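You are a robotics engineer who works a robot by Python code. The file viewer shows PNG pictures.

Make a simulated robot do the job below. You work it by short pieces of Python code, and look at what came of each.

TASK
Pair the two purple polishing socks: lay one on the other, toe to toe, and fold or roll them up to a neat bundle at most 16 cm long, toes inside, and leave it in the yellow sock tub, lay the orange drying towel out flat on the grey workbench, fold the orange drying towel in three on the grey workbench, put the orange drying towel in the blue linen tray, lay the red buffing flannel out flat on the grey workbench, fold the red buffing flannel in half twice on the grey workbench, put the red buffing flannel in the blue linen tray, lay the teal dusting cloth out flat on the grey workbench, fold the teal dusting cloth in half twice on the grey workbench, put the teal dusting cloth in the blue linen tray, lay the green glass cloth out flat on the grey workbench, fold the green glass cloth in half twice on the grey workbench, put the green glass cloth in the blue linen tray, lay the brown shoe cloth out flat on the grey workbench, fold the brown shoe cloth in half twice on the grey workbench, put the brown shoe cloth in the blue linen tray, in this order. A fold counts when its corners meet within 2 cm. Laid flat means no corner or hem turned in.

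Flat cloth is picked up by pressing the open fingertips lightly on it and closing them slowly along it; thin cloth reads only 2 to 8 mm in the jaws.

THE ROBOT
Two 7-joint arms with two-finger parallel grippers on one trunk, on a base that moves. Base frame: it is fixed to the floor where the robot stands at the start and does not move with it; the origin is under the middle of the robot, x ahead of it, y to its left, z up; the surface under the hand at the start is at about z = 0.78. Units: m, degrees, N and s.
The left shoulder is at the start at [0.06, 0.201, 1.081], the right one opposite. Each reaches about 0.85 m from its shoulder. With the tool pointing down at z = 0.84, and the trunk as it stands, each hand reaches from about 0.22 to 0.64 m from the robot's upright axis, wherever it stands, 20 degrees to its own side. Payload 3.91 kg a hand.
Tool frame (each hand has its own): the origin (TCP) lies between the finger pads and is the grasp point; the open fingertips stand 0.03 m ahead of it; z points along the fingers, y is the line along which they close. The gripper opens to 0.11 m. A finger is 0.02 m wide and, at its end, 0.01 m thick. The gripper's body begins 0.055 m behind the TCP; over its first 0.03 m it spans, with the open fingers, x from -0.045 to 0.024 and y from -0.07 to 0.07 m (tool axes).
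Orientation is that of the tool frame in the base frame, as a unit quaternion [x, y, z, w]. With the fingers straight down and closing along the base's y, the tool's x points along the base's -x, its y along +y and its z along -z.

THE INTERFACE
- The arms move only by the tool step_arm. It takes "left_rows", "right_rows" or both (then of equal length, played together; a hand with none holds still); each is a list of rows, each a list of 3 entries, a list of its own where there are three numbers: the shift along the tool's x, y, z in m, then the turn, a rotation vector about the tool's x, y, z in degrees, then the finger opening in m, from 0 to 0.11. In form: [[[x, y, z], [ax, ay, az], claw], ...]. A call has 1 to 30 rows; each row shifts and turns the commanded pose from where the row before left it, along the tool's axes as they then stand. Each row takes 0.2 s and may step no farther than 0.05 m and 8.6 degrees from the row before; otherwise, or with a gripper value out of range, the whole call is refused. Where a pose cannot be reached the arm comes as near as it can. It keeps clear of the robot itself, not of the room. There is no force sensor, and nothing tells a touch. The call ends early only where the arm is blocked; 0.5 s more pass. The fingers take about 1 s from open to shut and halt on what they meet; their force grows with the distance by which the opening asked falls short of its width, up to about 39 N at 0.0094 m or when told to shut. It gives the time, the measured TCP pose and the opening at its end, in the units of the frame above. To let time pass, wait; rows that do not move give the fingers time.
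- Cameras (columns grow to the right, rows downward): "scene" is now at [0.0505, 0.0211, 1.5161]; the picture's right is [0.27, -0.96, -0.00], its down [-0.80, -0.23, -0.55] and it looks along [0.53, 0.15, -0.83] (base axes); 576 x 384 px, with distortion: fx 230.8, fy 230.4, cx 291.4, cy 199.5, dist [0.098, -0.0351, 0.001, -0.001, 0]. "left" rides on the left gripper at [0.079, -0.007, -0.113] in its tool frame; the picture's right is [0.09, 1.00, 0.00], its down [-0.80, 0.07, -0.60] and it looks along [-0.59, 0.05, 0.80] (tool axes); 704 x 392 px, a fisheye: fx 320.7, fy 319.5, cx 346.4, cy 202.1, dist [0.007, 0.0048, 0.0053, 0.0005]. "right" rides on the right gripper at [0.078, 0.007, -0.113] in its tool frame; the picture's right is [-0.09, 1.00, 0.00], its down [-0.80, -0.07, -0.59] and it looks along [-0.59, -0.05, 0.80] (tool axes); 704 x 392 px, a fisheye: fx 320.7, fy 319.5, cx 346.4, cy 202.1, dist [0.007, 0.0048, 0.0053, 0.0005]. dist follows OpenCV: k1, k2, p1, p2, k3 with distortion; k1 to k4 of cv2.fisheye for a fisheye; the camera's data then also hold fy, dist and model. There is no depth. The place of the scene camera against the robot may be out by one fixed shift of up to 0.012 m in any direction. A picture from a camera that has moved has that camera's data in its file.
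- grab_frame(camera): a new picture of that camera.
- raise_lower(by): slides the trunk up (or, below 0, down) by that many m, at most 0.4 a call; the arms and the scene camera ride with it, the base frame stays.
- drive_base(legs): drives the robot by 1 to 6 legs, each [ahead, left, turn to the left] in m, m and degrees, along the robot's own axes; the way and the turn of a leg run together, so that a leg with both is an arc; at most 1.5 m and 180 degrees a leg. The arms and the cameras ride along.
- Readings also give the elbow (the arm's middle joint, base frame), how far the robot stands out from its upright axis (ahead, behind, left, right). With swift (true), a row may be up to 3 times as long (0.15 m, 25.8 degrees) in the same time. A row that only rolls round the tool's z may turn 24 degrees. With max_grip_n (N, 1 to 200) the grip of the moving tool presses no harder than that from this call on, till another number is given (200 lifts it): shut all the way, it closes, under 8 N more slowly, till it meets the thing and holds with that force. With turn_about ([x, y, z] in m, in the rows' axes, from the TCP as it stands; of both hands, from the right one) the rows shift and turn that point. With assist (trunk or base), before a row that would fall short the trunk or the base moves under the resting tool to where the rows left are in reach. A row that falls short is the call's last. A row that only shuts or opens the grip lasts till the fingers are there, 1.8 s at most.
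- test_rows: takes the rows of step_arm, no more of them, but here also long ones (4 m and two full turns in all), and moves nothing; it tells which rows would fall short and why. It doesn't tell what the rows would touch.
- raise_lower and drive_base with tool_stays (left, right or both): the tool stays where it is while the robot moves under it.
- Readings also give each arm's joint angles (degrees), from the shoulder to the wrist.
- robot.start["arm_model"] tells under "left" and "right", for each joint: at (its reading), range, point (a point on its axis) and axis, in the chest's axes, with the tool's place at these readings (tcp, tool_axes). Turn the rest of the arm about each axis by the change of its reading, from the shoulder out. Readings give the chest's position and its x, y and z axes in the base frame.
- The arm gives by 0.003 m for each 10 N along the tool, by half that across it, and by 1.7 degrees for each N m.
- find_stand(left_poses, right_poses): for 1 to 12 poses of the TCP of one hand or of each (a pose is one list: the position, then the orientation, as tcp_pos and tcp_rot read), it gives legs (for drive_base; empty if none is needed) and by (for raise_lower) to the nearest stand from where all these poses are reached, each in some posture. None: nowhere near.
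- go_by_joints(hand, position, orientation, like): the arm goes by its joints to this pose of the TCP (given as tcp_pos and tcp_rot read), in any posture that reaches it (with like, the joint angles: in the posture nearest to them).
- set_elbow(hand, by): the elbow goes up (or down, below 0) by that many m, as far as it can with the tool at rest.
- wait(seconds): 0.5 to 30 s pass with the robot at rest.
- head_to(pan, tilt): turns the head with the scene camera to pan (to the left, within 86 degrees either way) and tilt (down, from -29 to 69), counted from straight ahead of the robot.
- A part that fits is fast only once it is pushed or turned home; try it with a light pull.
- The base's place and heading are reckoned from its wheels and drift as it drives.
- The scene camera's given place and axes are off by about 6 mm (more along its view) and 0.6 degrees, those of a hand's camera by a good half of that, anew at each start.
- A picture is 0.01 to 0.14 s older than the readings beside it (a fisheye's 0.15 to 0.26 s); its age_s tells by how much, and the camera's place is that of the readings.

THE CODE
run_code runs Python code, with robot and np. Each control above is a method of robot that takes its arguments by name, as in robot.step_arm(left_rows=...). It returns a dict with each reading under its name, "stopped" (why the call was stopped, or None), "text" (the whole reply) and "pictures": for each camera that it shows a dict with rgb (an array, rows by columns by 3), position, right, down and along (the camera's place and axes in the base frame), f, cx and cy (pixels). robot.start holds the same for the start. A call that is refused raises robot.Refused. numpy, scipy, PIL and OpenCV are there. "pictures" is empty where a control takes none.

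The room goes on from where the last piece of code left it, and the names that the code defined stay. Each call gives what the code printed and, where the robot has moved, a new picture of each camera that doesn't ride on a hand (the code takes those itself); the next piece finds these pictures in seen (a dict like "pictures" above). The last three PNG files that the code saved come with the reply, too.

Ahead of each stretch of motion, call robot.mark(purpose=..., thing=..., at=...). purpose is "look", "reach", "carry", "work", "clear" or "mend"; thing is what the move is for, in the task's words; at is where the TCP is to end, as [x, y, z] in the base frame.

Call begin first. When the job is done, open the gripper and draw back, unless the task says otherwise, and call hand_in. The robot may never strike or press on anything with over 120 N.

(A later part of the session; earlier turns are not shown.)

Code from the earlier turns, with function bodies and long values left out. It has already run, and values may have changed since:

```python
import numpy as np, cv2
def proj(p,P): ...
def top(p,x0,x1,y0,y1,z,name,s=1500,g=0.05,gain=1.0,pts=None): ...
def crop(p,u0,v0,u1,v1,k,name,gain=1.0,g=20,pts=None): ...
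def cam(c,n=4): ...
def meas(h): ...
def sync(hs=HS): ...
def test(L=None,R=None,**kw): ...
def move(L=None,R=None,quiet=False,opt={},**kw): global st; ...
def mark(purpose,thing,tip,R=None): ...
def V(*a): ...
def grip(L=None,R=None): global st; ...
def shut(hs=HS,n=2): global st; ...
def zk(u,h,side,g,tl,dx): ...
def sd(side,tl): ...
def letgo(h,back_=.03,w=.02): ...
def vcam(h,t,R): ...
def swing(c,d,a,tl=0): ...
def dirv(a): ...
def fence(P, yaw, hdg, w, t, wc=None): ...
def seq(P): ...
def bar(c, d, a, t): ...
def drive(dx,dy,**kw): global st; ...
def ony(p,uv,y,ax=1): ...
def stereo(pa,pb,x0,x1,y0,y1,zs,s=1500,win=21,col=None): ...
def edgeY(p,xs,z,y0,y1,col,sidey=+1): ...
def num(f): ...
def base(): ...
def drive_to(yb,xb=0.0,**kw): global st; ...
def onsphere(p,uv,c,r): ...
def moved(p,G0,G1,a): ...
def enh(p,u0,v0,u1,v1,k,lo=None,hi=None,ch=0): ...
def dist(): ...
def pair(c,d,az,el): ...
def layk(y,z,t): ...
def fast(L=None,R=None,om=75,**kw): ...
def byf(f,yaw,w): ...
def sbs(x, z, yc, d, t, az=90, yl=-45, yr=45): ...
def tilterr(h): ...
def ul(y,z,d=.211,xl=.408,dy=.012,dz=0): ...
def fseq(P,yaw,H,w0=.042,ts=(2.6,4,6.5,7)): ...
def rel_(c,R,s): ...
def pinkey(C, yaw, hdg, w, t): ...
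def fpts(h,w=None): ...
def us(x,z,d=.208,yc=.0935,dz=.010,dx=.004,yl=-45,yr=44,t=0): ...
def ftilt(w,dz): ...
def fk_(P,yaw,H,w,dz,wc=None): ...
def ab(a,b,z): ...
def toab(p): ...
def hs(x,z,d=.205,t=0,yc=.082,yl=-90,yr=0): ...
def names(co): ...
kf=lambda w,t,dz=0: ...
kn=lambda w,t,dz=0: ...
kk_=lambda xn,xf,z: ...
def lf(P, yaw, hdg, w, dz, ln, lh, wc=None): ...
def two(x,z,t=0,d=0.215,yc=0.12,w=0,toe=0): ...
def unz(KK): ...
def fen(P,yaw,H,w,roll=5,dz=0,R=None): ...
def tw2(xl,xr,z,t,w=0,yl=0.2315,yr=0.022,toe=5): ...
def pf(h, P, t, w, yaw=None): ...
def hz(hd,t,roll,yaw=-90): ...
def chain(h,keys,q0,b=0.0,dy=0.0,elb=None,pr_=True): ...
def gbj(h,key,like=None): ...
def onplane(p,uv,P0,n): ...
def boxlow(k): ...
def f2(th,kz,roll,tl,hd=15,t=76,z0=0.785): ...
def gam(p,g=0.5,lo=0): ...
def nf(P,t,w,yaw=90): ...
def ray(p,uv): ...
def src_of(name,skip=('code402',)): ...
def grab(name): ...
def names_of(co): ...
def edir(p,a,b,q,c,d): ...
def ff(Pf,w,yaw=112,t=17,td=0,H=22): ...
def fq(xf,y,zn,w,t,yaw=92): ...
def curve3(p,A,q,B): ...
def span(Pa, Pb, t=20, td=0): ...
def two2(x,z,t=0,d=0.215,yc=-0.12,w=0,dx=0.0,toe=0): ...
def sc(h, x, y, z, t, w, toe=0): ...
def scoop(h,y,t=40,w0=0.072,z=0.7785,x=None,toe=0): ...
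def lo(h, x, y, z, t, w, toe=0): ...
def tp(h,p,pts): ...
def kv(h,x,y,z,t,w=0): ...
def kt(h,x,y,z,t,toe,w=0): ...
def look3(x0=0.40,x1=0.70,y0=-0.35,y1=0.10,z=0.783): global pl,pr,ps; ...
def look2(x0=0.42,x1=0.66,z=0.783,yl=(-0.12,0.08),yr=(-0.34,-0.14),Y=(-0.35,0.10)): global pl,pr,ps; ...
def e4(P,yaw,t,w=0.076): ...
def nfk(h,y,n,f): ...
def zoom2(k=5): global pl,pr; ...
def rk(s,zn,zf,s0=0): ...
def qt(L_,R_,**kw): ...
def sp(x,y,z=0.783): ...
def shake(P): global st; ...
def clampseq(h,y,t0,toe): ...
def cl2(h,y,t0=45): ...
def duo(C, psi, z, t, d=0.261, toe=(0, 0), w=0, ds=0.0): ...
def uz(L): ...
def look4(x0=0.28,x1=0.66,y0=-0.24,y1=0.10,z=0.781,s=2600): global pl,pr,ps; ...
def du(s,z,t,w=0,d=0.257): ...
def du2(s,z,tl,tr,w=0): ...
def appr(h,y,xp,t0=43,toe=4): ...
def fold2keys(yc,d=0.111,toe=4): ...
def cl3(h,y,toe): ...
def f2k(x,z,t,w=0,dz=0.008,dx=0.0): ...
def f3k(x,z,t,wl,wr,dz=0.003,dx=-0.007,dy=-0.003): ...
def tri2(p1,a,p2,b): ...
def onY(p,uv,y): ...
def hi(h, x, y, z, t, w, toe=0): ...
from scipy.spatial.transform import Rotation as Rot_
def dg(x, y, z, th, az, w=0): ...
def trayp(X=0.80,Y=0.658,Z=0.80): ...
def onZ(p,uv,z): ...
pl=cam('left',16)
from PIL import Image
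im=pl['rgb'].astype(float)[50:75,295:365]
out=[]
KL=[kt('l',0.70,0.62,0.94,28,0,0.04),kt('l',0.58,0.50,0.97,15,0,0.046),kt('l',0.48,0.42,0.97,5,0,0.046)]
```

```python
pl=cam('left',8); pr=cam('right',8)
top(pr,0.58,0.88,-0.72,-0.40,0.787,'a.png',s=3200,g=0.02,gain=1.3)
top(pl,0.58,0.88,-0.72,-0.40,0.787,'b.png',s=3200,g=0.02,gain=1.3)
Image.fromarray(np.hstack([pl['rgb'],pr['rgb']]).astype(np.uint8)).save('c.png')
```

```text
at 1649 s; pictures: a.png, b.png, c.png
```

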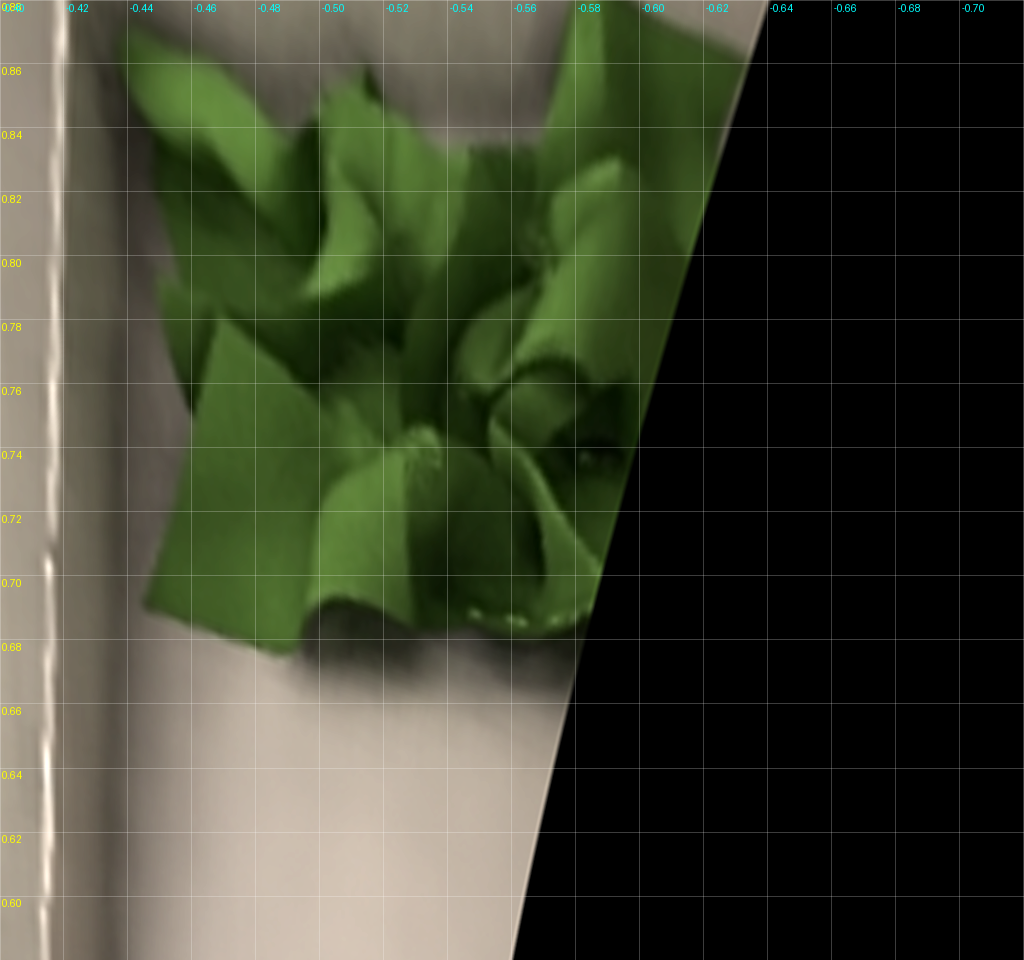

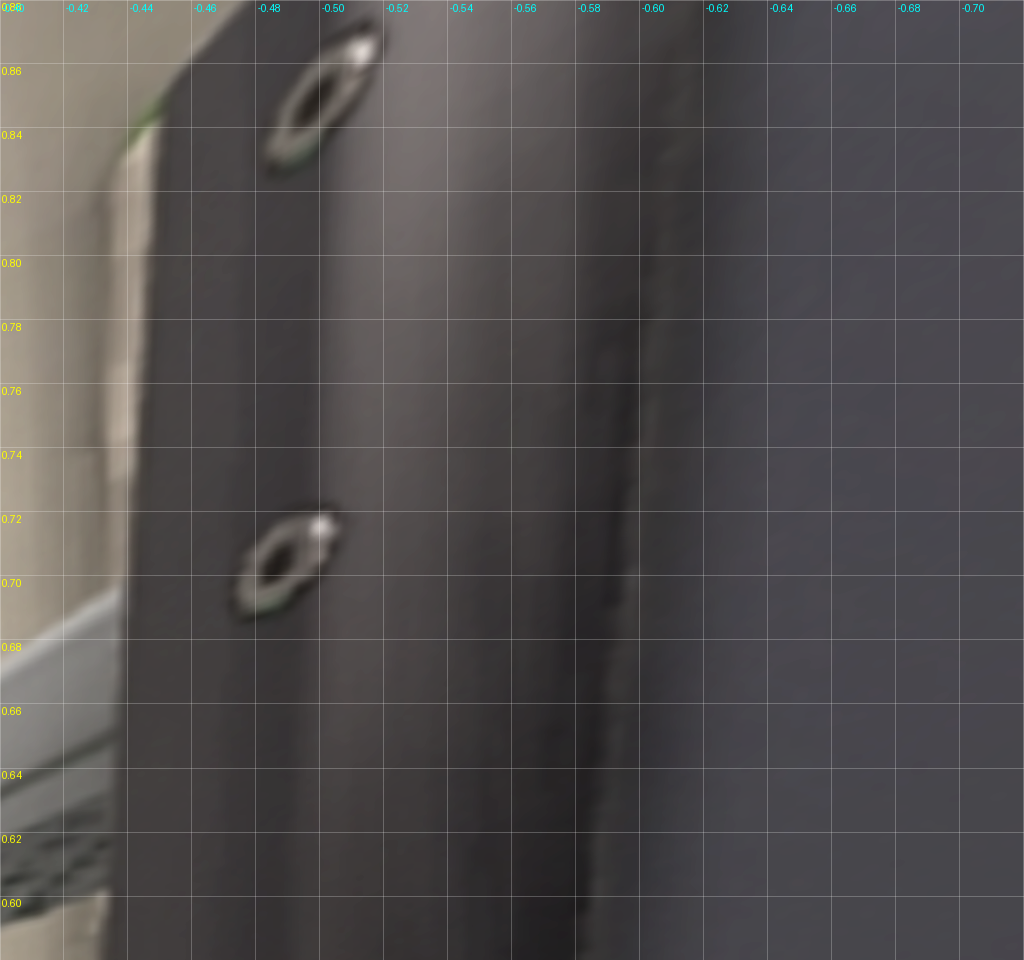

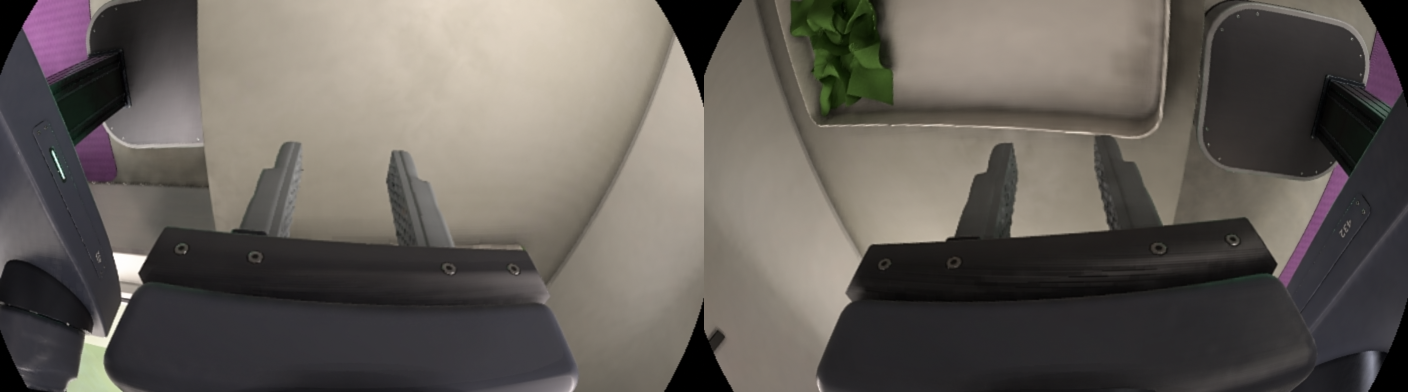

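```python
KL=[kt('l',0.58,-0.34,0.93,18,0,0.046),kt('l',0.685,-0.455,0.885,28,0,0.046)]
KR=[kt('r',0.55,-0.56,0.92,10,0,0.046),kt('r',0.67,-0.625,0.885,4,0,0.046)]
if test(KL,KR):
    mark('reach','green glass cloth',KL[-1][0],KL[-1][1])
    move(KL,KR,v=0.2)
    robot.wait(seconds=0.5)
    look4(0.60,0.84,-0.70,-0.42,z=0.786,s=3000)
```

```text
test 10 every row is in reach
t 1651.6 rows 10
left tip [ 0.6833 -0.4547  0.8835] err mm [-1.7  0.3 -1.5] deg 0.5 w 0.0456 q [-15.6, 88.1, 56.5, 44.1, -99.4, 70.7, -29.1] elb [ 0.39 -0.2   1.12]
right tip [ 0.6709 -0.6266  0.8859] err mm [ 0.9 -1.6  0.9] deg 0.4 w 0.0462 q [15.2, 58.3, 15.6, 51.4, -35.6, 67.7, -84.7] elb [ 0.35 -0.65  1.22]
at 1652 s; pictures: scene, a.png, b.png, c.png
```

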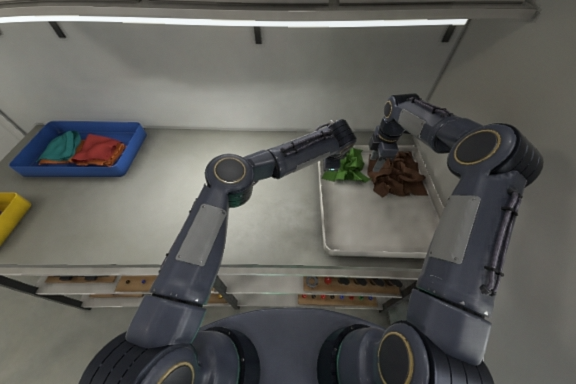

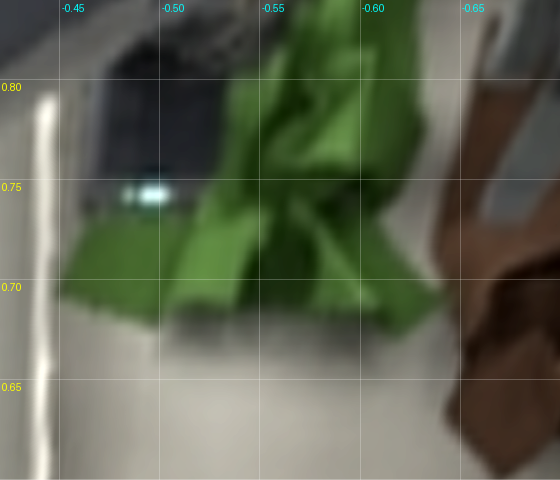

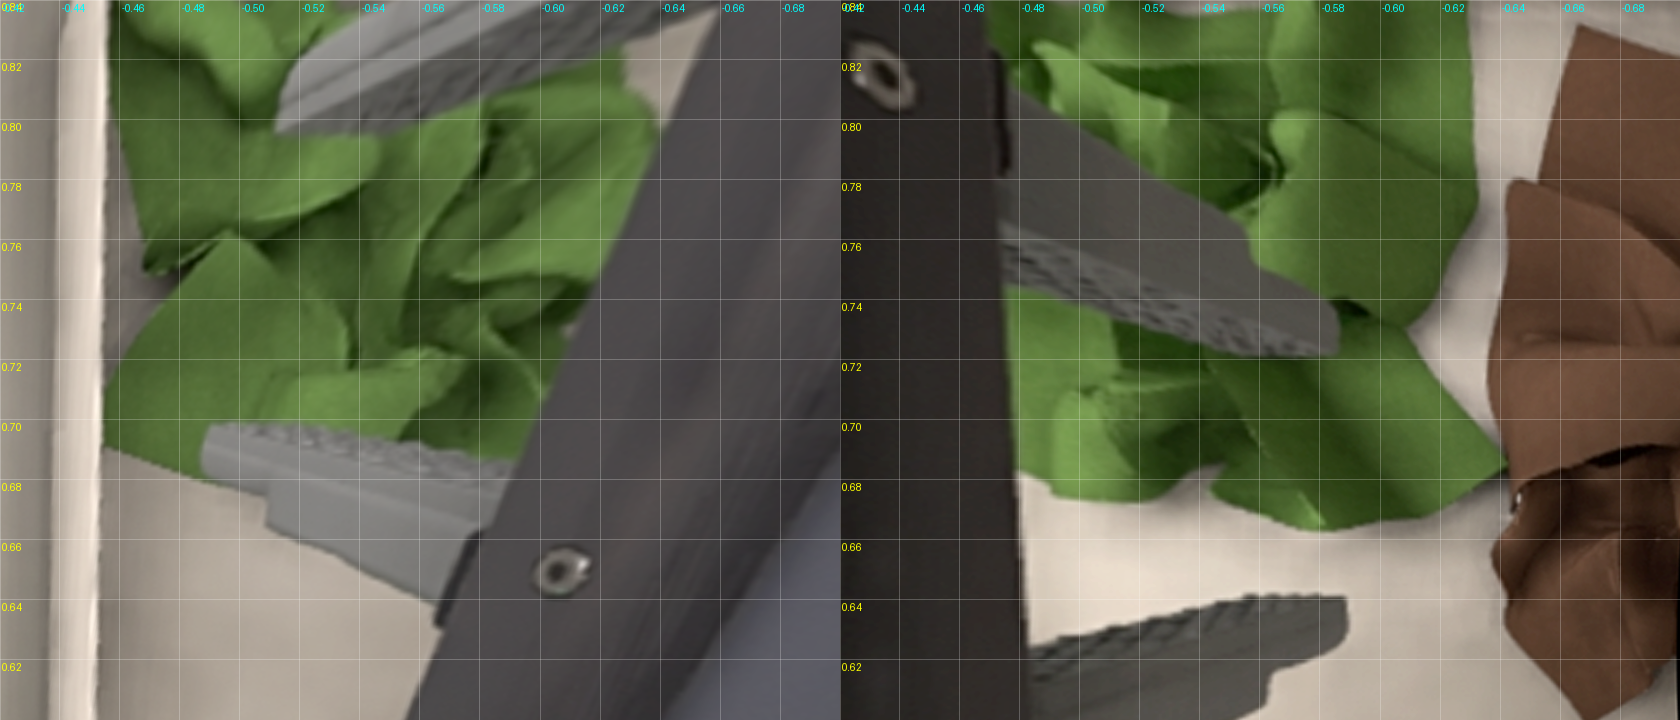

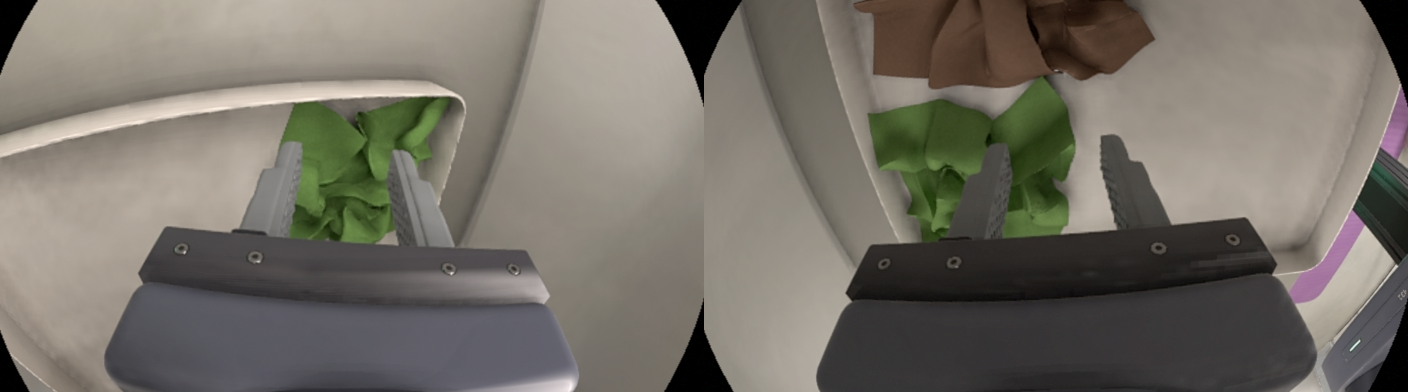

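```python
def ky(h,x,y,z,t,az,w,toe=0):
    R=Rot_.from_rotvec([0,0,np.radians(az)])*kt(h,0,0,0,t,toe,0)[1]
    return (V(x,y,z),R,w)
def npad(h,x,y,z,t,az,w):
    # key from the near finger's outer tip edge
    a,b=np.radians(t),np.radians(az); c=V(np.cos(a)*np.cos(b),np.cos(a)*np.sin(b),np.sin(a))
    p=V(x,y,z)+c*(w/2+0.01); return ky(h,*p,t,az,w)
AL=[npad('l',0.693,-0.468,0.83,28,-17,0.04),npad('l',0.693,-0.468,0.797,28,-17,0.04)]
AR=[ky('r',0.700,-0.610,0.83,0,33,0.04),ky('r',0.702,-0.608,0.80,0,38,0.04)]
BL=[npad('l',0.693,-0.468,0.783,28,-17,0.04)]; BR=[ky('r',0.702,-0.608,0.783,0,38,0.04)]
CL=[npad('l',0.63,-0.478,0.783,16,-15,0.04),npad('l',0.575,-0.487,0.783,6,-12,0.04),npad('l',0.56,-0.49,0.783,0,-12,0.04)]
print(qt(AL+BL+CL,AR+BR*4))
```

```text
(True, 'test 13 every row is in reach\n')
at 1652 s; pictures: scene
```

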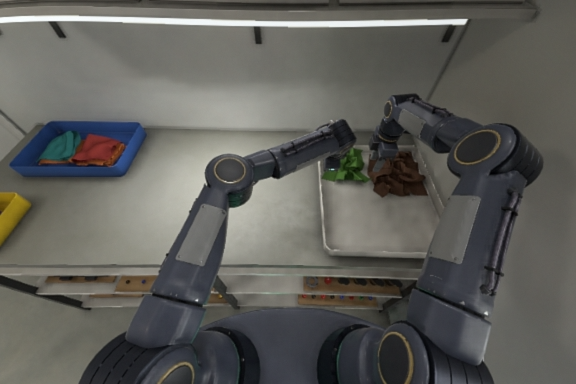

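```python
mark('reach','green glass cloth',BL[-1][0],BL[-1][1])
move(AL,None,v=0.10)
pl=cam('left',6); pr=cam('right',6)
crop(pl,200,60,520,240,4,'a.png',gain=1.3)
k=AL[-1]; R=k[1].as_matrix()
m=meas('left') if False else None
print([np.round(np.ravel(proj(pl,V(0.693,-0.468,0.786)+s*0.01*R[:,0])),1) for s in (1,-1)])
```

```text
t 1654.2 rows 6
left tip [ 0.719  -0.4758  0.8103] err mm [ 0.7 -0.1 -0.8] deg 0.3 w 0.0404 q [-17.1, 98.6, 57.5, 27.1, -94.5, 57.3, -57.1] elb [ 0.39 -0.23  1.06]
[array([278.5, 135.7]), array([279.1, 167.8])]
at 1654 s; pictures: scene, a.png
```

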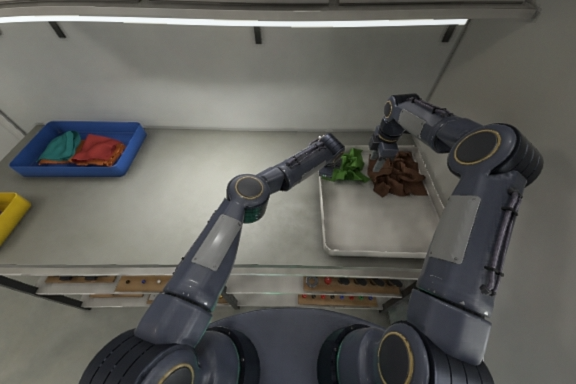

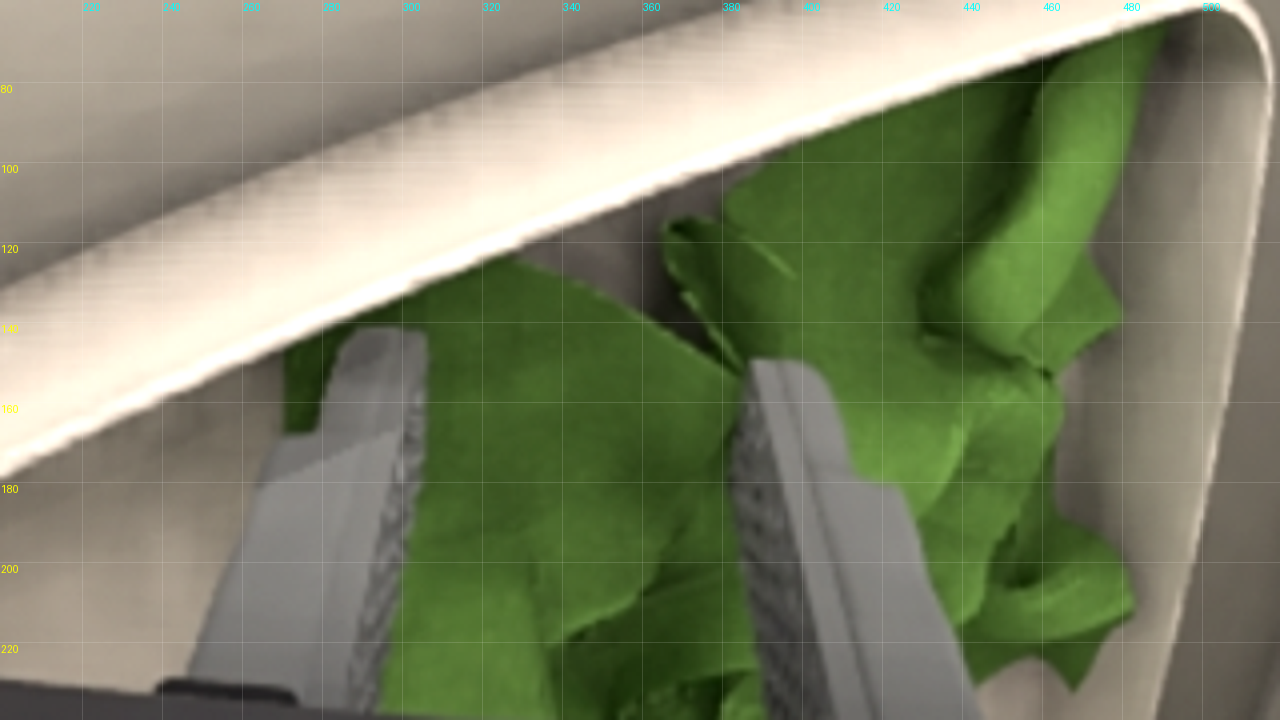

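```python
BL=[npad('l',0.694,-0.468,0.7835,28,-17,0.04)]
CL=[npad('l',0.64,-0.478,0.7835,18,-15,0.04),npad('l',0.59,-0.487,0.7835,8,-12,0.04),npad('l',0.572,-0.49,0.7835,4,-12,0.04)]
move(BL,None,v=0.03)
mark('work','green glass cloth',CL[-1][0],CL[-1][1])
move(CL,None,v=0.08)
robot.wait(seconds=0.5)
look4(0.54,0.80,-0.70,-0.42,z=0.786,s=3000)
```

```text
t 1655.2 rows 4
left tip [ 0.7203 -0.4768  0.8   ] err mm [ 1.  -1.   2.4] deg 0.5 w 0.0404 q [-17.6, 100.0, 57.1, 25.3, -94.1, 56.3, -57.9] elb [ 0.39 -0.23  1.06]
t 1657.4 rows 9
left tip [ 0.6002 -0.4955  0.787 ] err mm [-1.1  0.7  1.4] deg 0.4 w 0.0405 q [-23.1, 101.5, 62.2, 23.9, -85.3, 80.1, -53.4] elb [ 0.38 -0.26  1.06]
at 1658 s; pictures: scene, a.png, b.png, c.png
```

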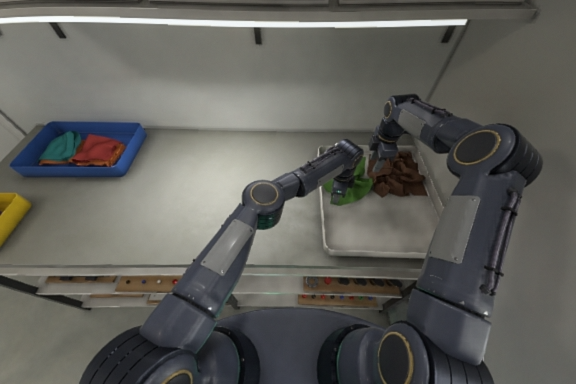

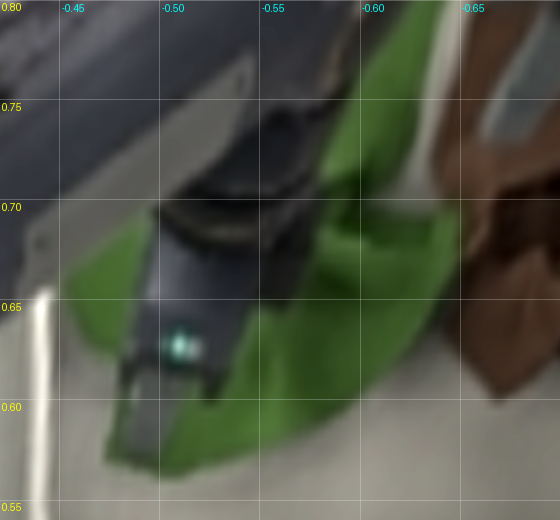

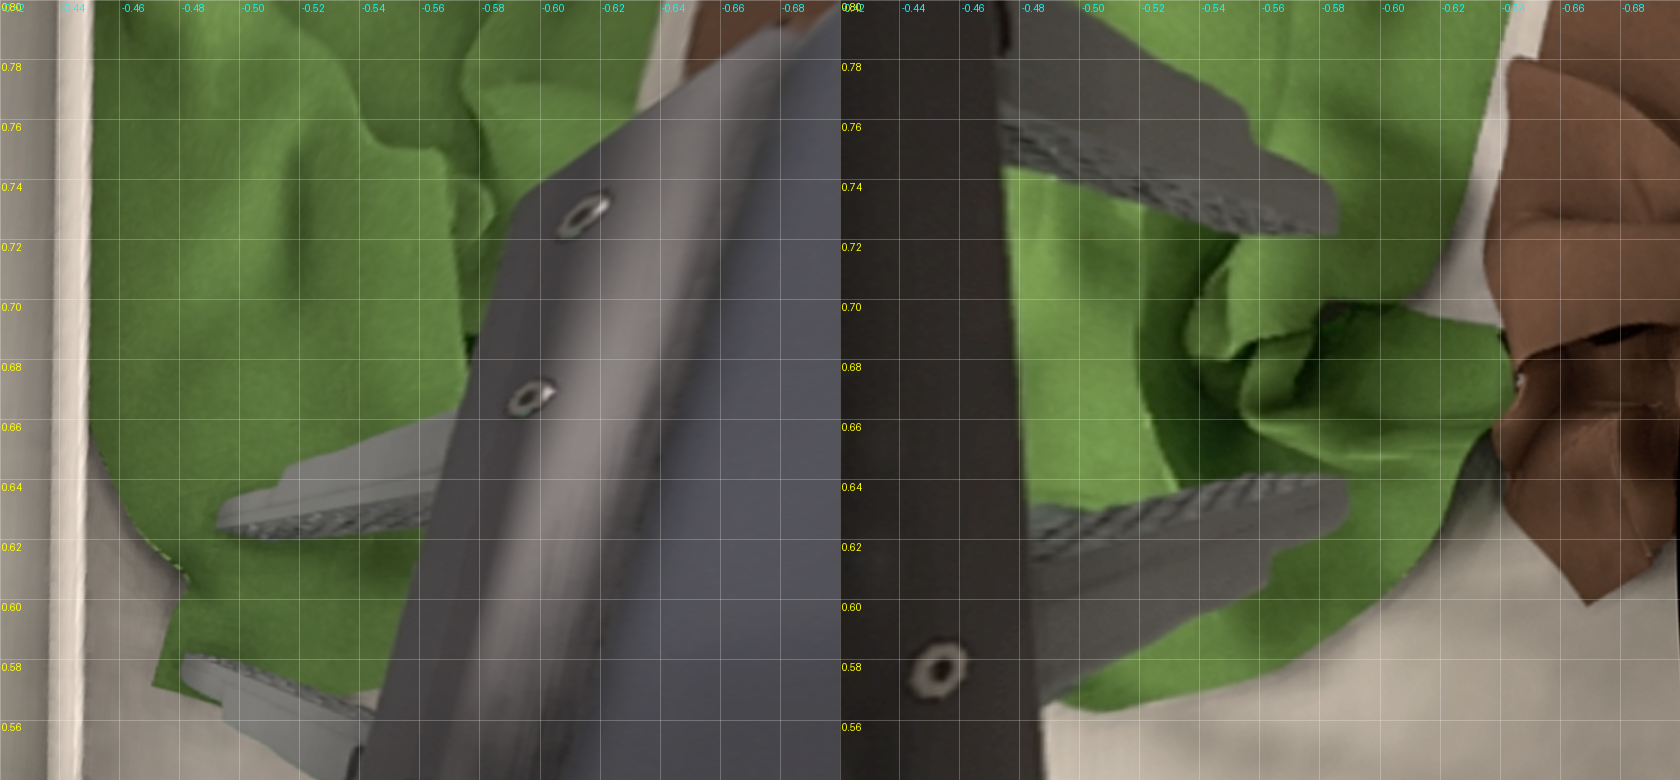

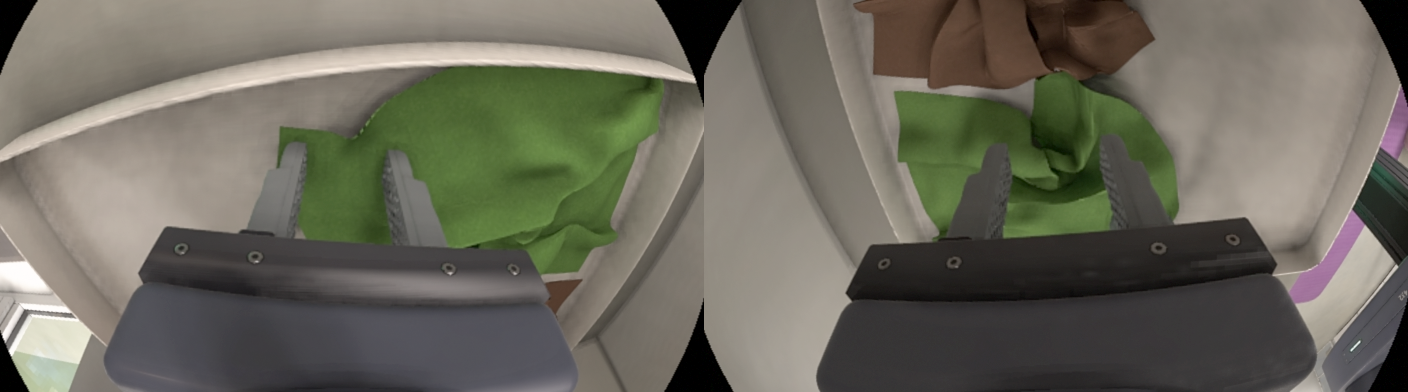

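```python
K1=[npad('l',0.56,-0.492,0.7832,0,-12,0.04)]
c=K1[0][0]
K2=[ky('l',*c,0,-12,0.02),ky('l',*c,0,-12,0.0)]
if test(K1+K2,None):
    mark('reach','green glass cloth',c,K1[0][1])
    move(K1,None,v=0.04,quiet=True)
    move(K2,None,T=[0.8,0.8])
    pl=cam('left',6); pr=cam('right',8)
    crop(pl,200,60,520,240,4,'a.png',gain=1.3)
    crop(pr,280,30,460,190,6,'b.png',gain=1.6)
    top(pr,0.60,0.74,-0.68,-0.54,0.788,'c.png',s=7000,g=0.01,gain=1.6)
```

```text
test 5 every row is in reach
t 1668.0 rows 10
left tip [ 0.59   -0.4989  0.7858] err mm [ 0.7 -0.6  2.6] deg 0.4 w 0.0018 q [-27.3, 103.7, 63.3, 14.5, -82.5, 84.0, -58.6] elb [ 0.36 -0.29  1.05]
at 1668 s; pictures: scene, a.png, b.png, c.png
```

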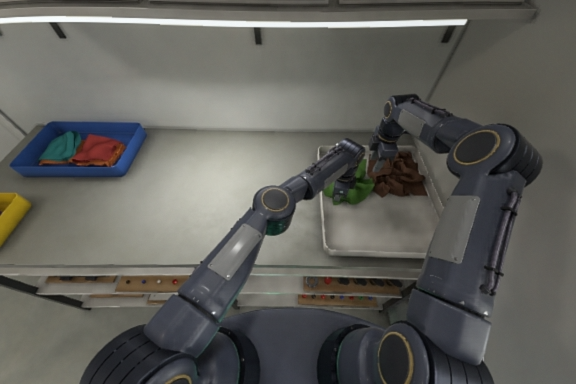

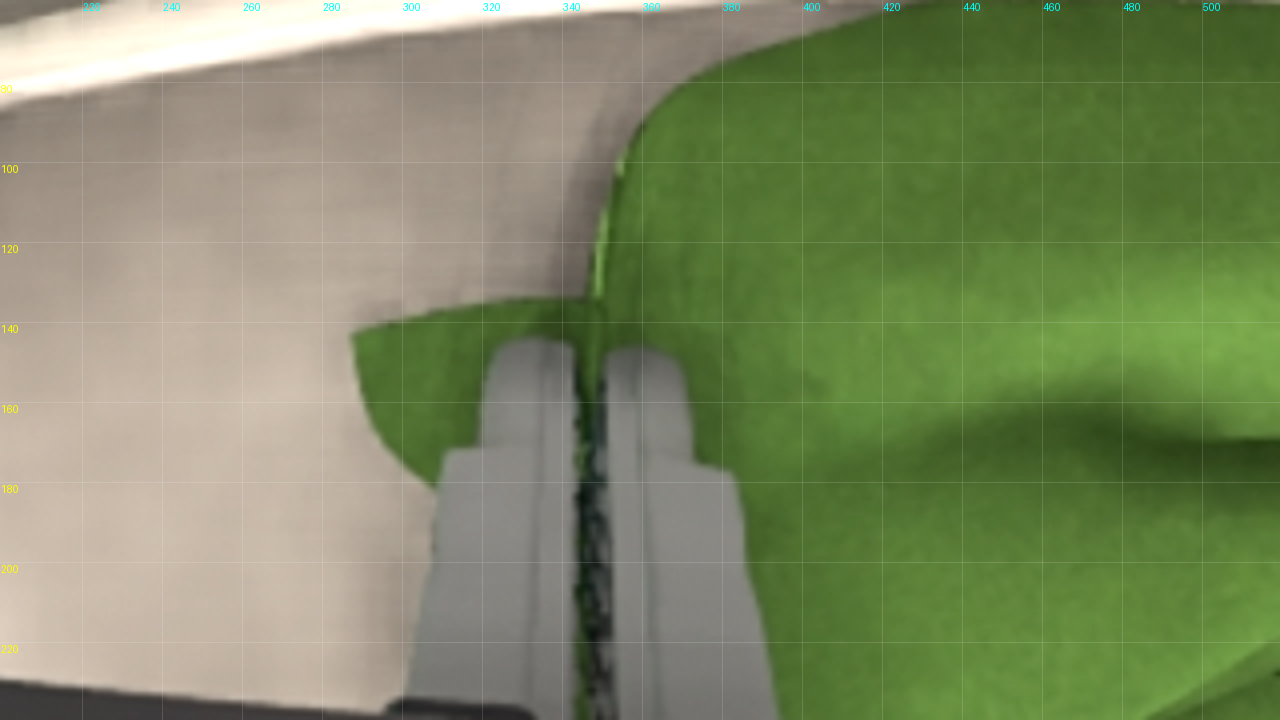

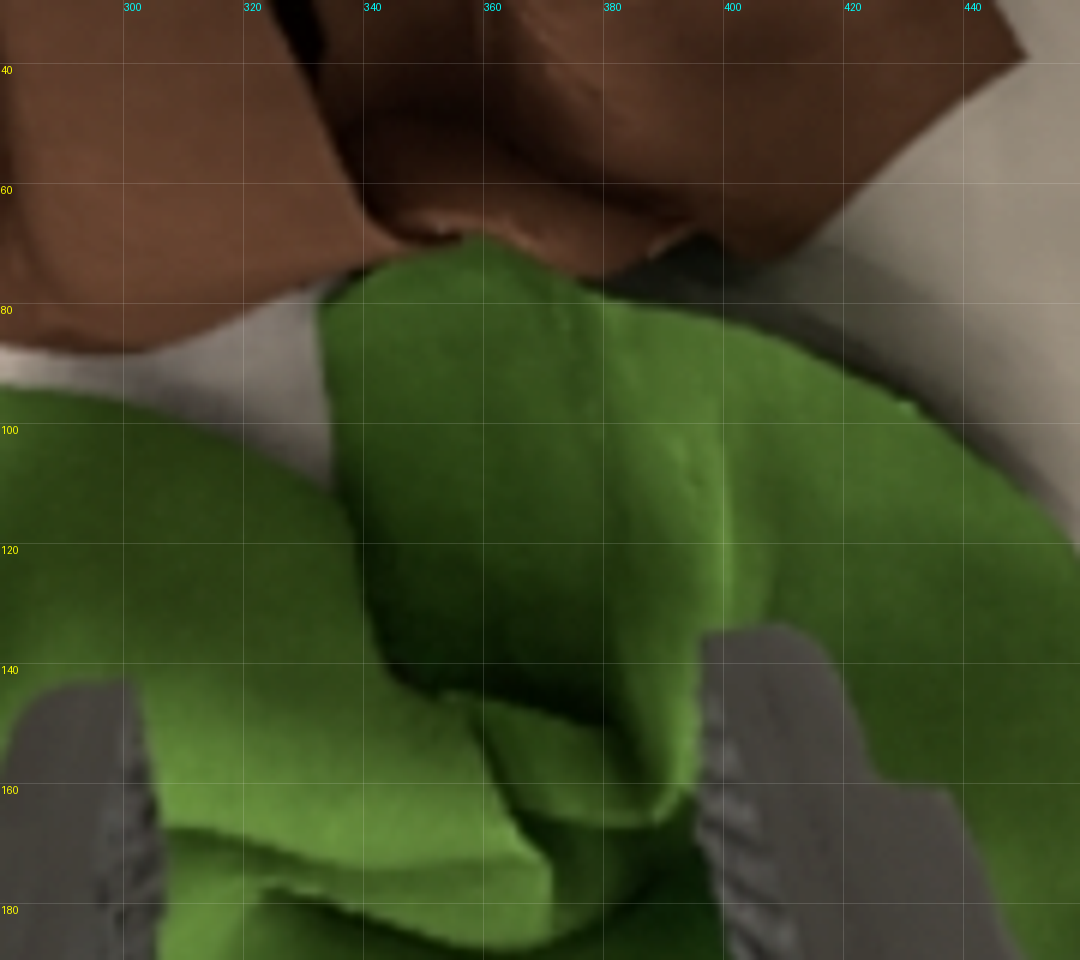

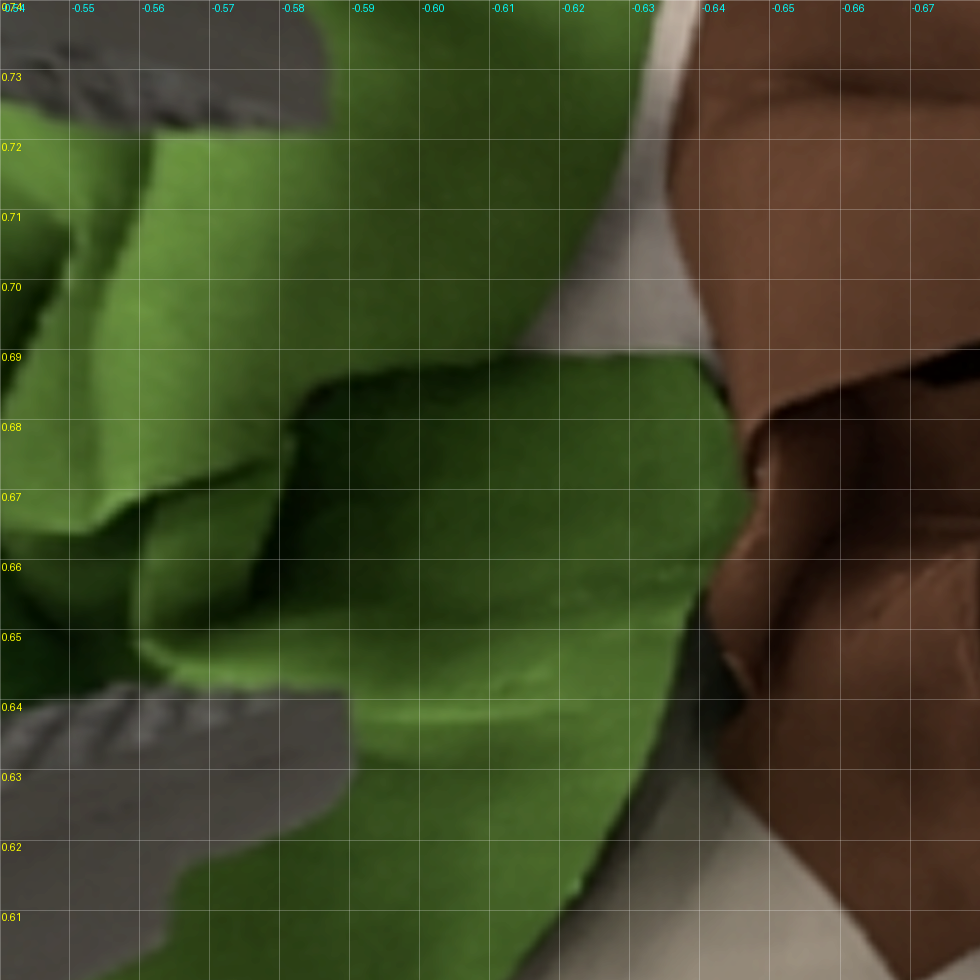

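```python
KL=[ky('l',0.575,-0.495,0.797,0,-12,0),ky('l',0.505,-0.475,0.80,0,-12,0)]
KR=[ky('r',0.665,-0.62,0.88,2,15,0.04),ky('r',0.66,-0.61,0.865,0,50,0.04)]
if test(KL,KR):
    mark('work','green glass cloth',KL[-1][0],KL[-1][1])
    move(KL,KR,v=0.08)
    robot.wait(seconds=0.5)
    pr=cam('right',8); ps=cam('scene',6)
    crop(pr,200,20,520,240,4,'b.png',gain=1.6)
    top(pr,0.56,0.74,-0.68,-0.50,0.788,'c.png',s=5500,g=0.01,gain=1.6)
```

```text
test 9 every row is in reach
t 1670.3 rows 9
left tip [ 0.5055 -0.4749  0.8007] err mm [0.5 0.1 0.7] deg 0.4 w 0.0018 q [-10.4, 94.6, 63.3, 60.4, -87.2, 83.8, -31.4] elb [ 0.4  -0.18  1.07]
right tip [ 0.6612 -0.613   0.8659] err mm [ 1.2 -3.   0.9] deg 0.1 w 0.0401 q [16.6, 62.0, 21.9, 49.6, -41.5, 72.7, -131.3] elb [ 0.36 -0.65  1.2 ]
at 1671 s; pictures: scene, b.png, c.png
```

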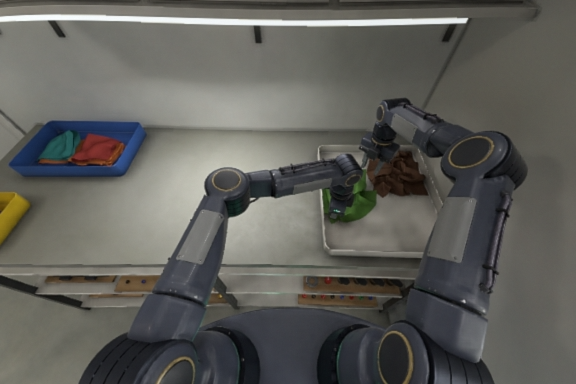

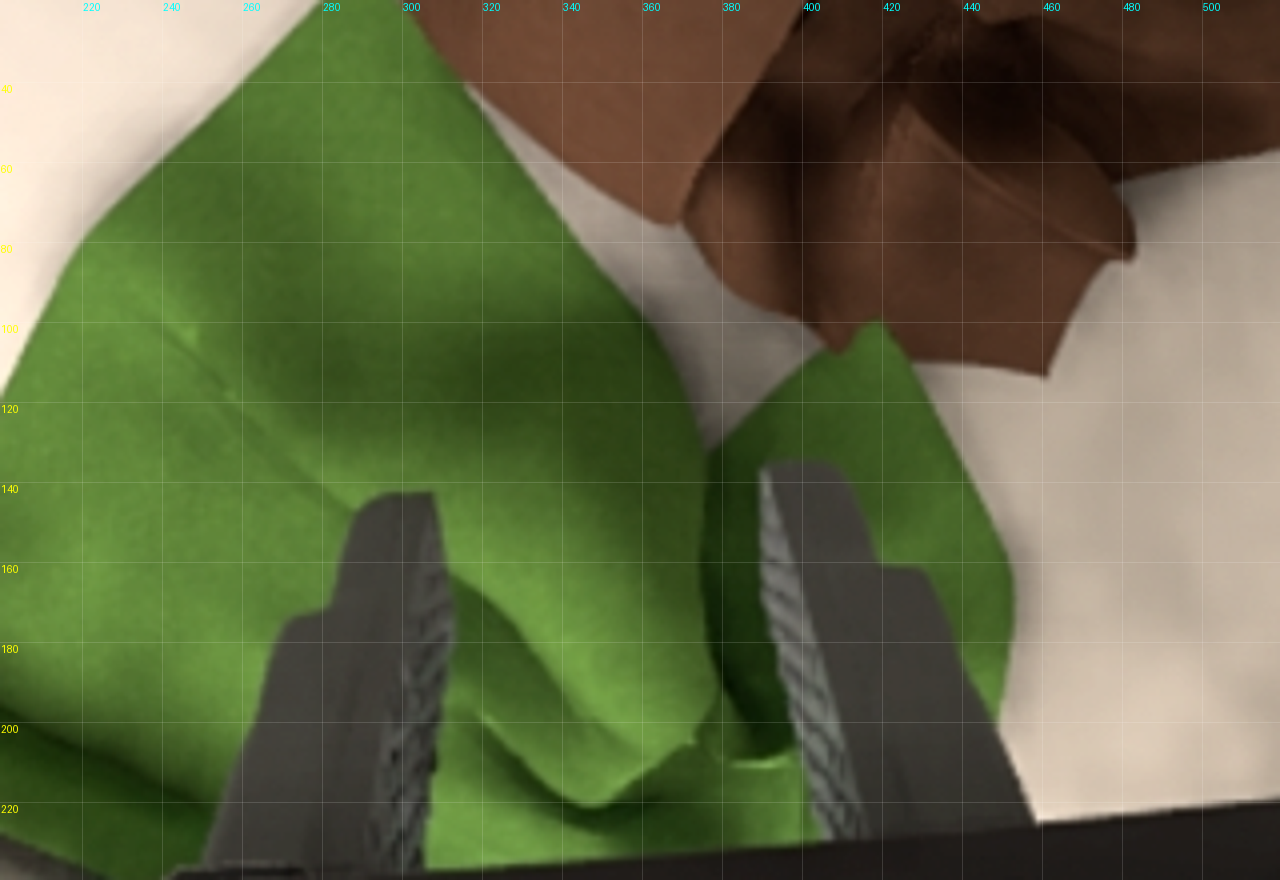

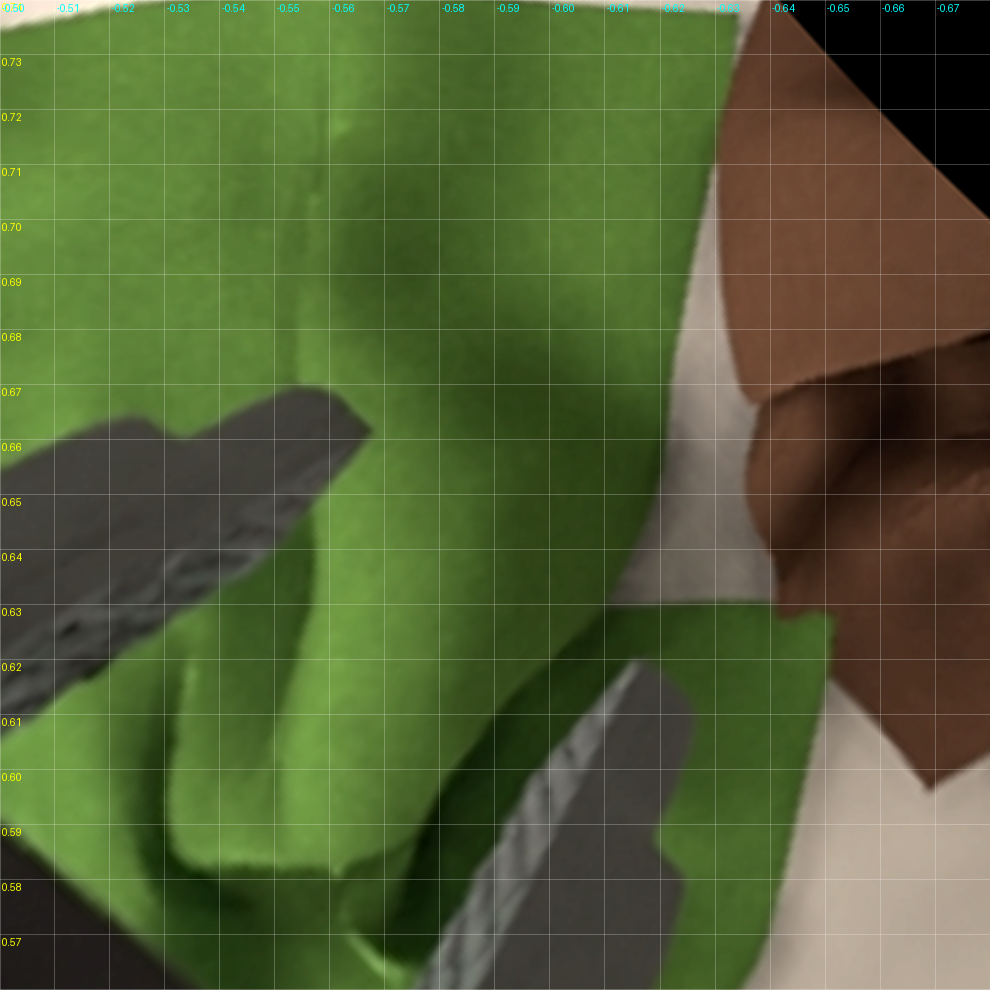

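```python
for az in (85,78,70):
    A=[npad('r',0.613,-0.640,0.83,10,az,0.004),npad('r',0.613,-0.640,0.797,10,az,0.004),npad('r',0.613,-0.640,0.7835,10,az,0.004)]
    C=[npad('r',0.575,-0.652,0.7835,10,az-22,0.004),npad('r',0.535,-0.675,0.7835,12,az-50,0.004),npad('r',0.50,-0.70,0.7835,14,az-73,0.04)]
    print(az,qt(None,A+C))
```

```text
85 (True, 'test 21 every row is in reach\n')
78 (True, 'test 20 every row is in reach\n')
70 (True, 'test 19 every row is in reach\n')
at 1671 s; pictures: scene
```

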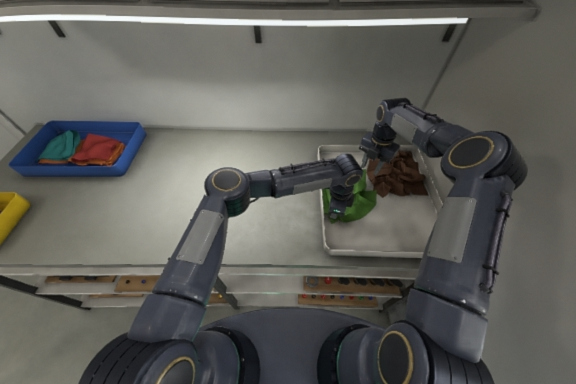

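```python
az=83
A=[npad('r',0.615,-0.638,0.83,10,az-5,0.004),npad('r',0.613,-0.640,0.797,10,az,0.004)]
B=[npad('r',0.613,-0.640,0.7835,10,az,0.004)]
C=[npad('r',0.575,-0.650,0.7835,10,az-22,0.004),npad('r',0.54,-0.670,0.7835,12,az-48,0.004),npad('r',0.505,-0.695,0.7835,14,az-70,0.036)]
mark('reach','green glass cloth',B[-1][0],B[-1][1])
move(None,A,v=0.10,quiet=True); move(None,B,v=0.03)
mark('work','green glass cloth',C[-1][0],C[-1][1])
move(None,C,v=0.07,om=35)
robot.wait(seconds=0.5)
look4(0.44,0.76,-0.76,-0.42,z=0.786,s=2400)
```

```text
t 1674.2 rows 4
right tip [ 0.615  -0.6293  0.7878] err mm [ 0.5 -1.1  2.2] deg 0.3 w 0.0043 q [31.5, 63.4, 30.1, 62.5, -42.3, 60.3, -167.6] elb [ 0.34 -0.72  1.16]
t 1677.1 rows 12
right tip [ 0.5327 -0.6897  0.7929] err mm [ 1.2 -0.8  2.6] deg 0.3 w 0.0359 q [33.1, 44.2, 10.4, 94.7, -38.5, 26.0, -98.3] elb [ 0.28 -0.72  1.26]
at 1678 s; pictures: scene, a.png, b.png, c.png
```

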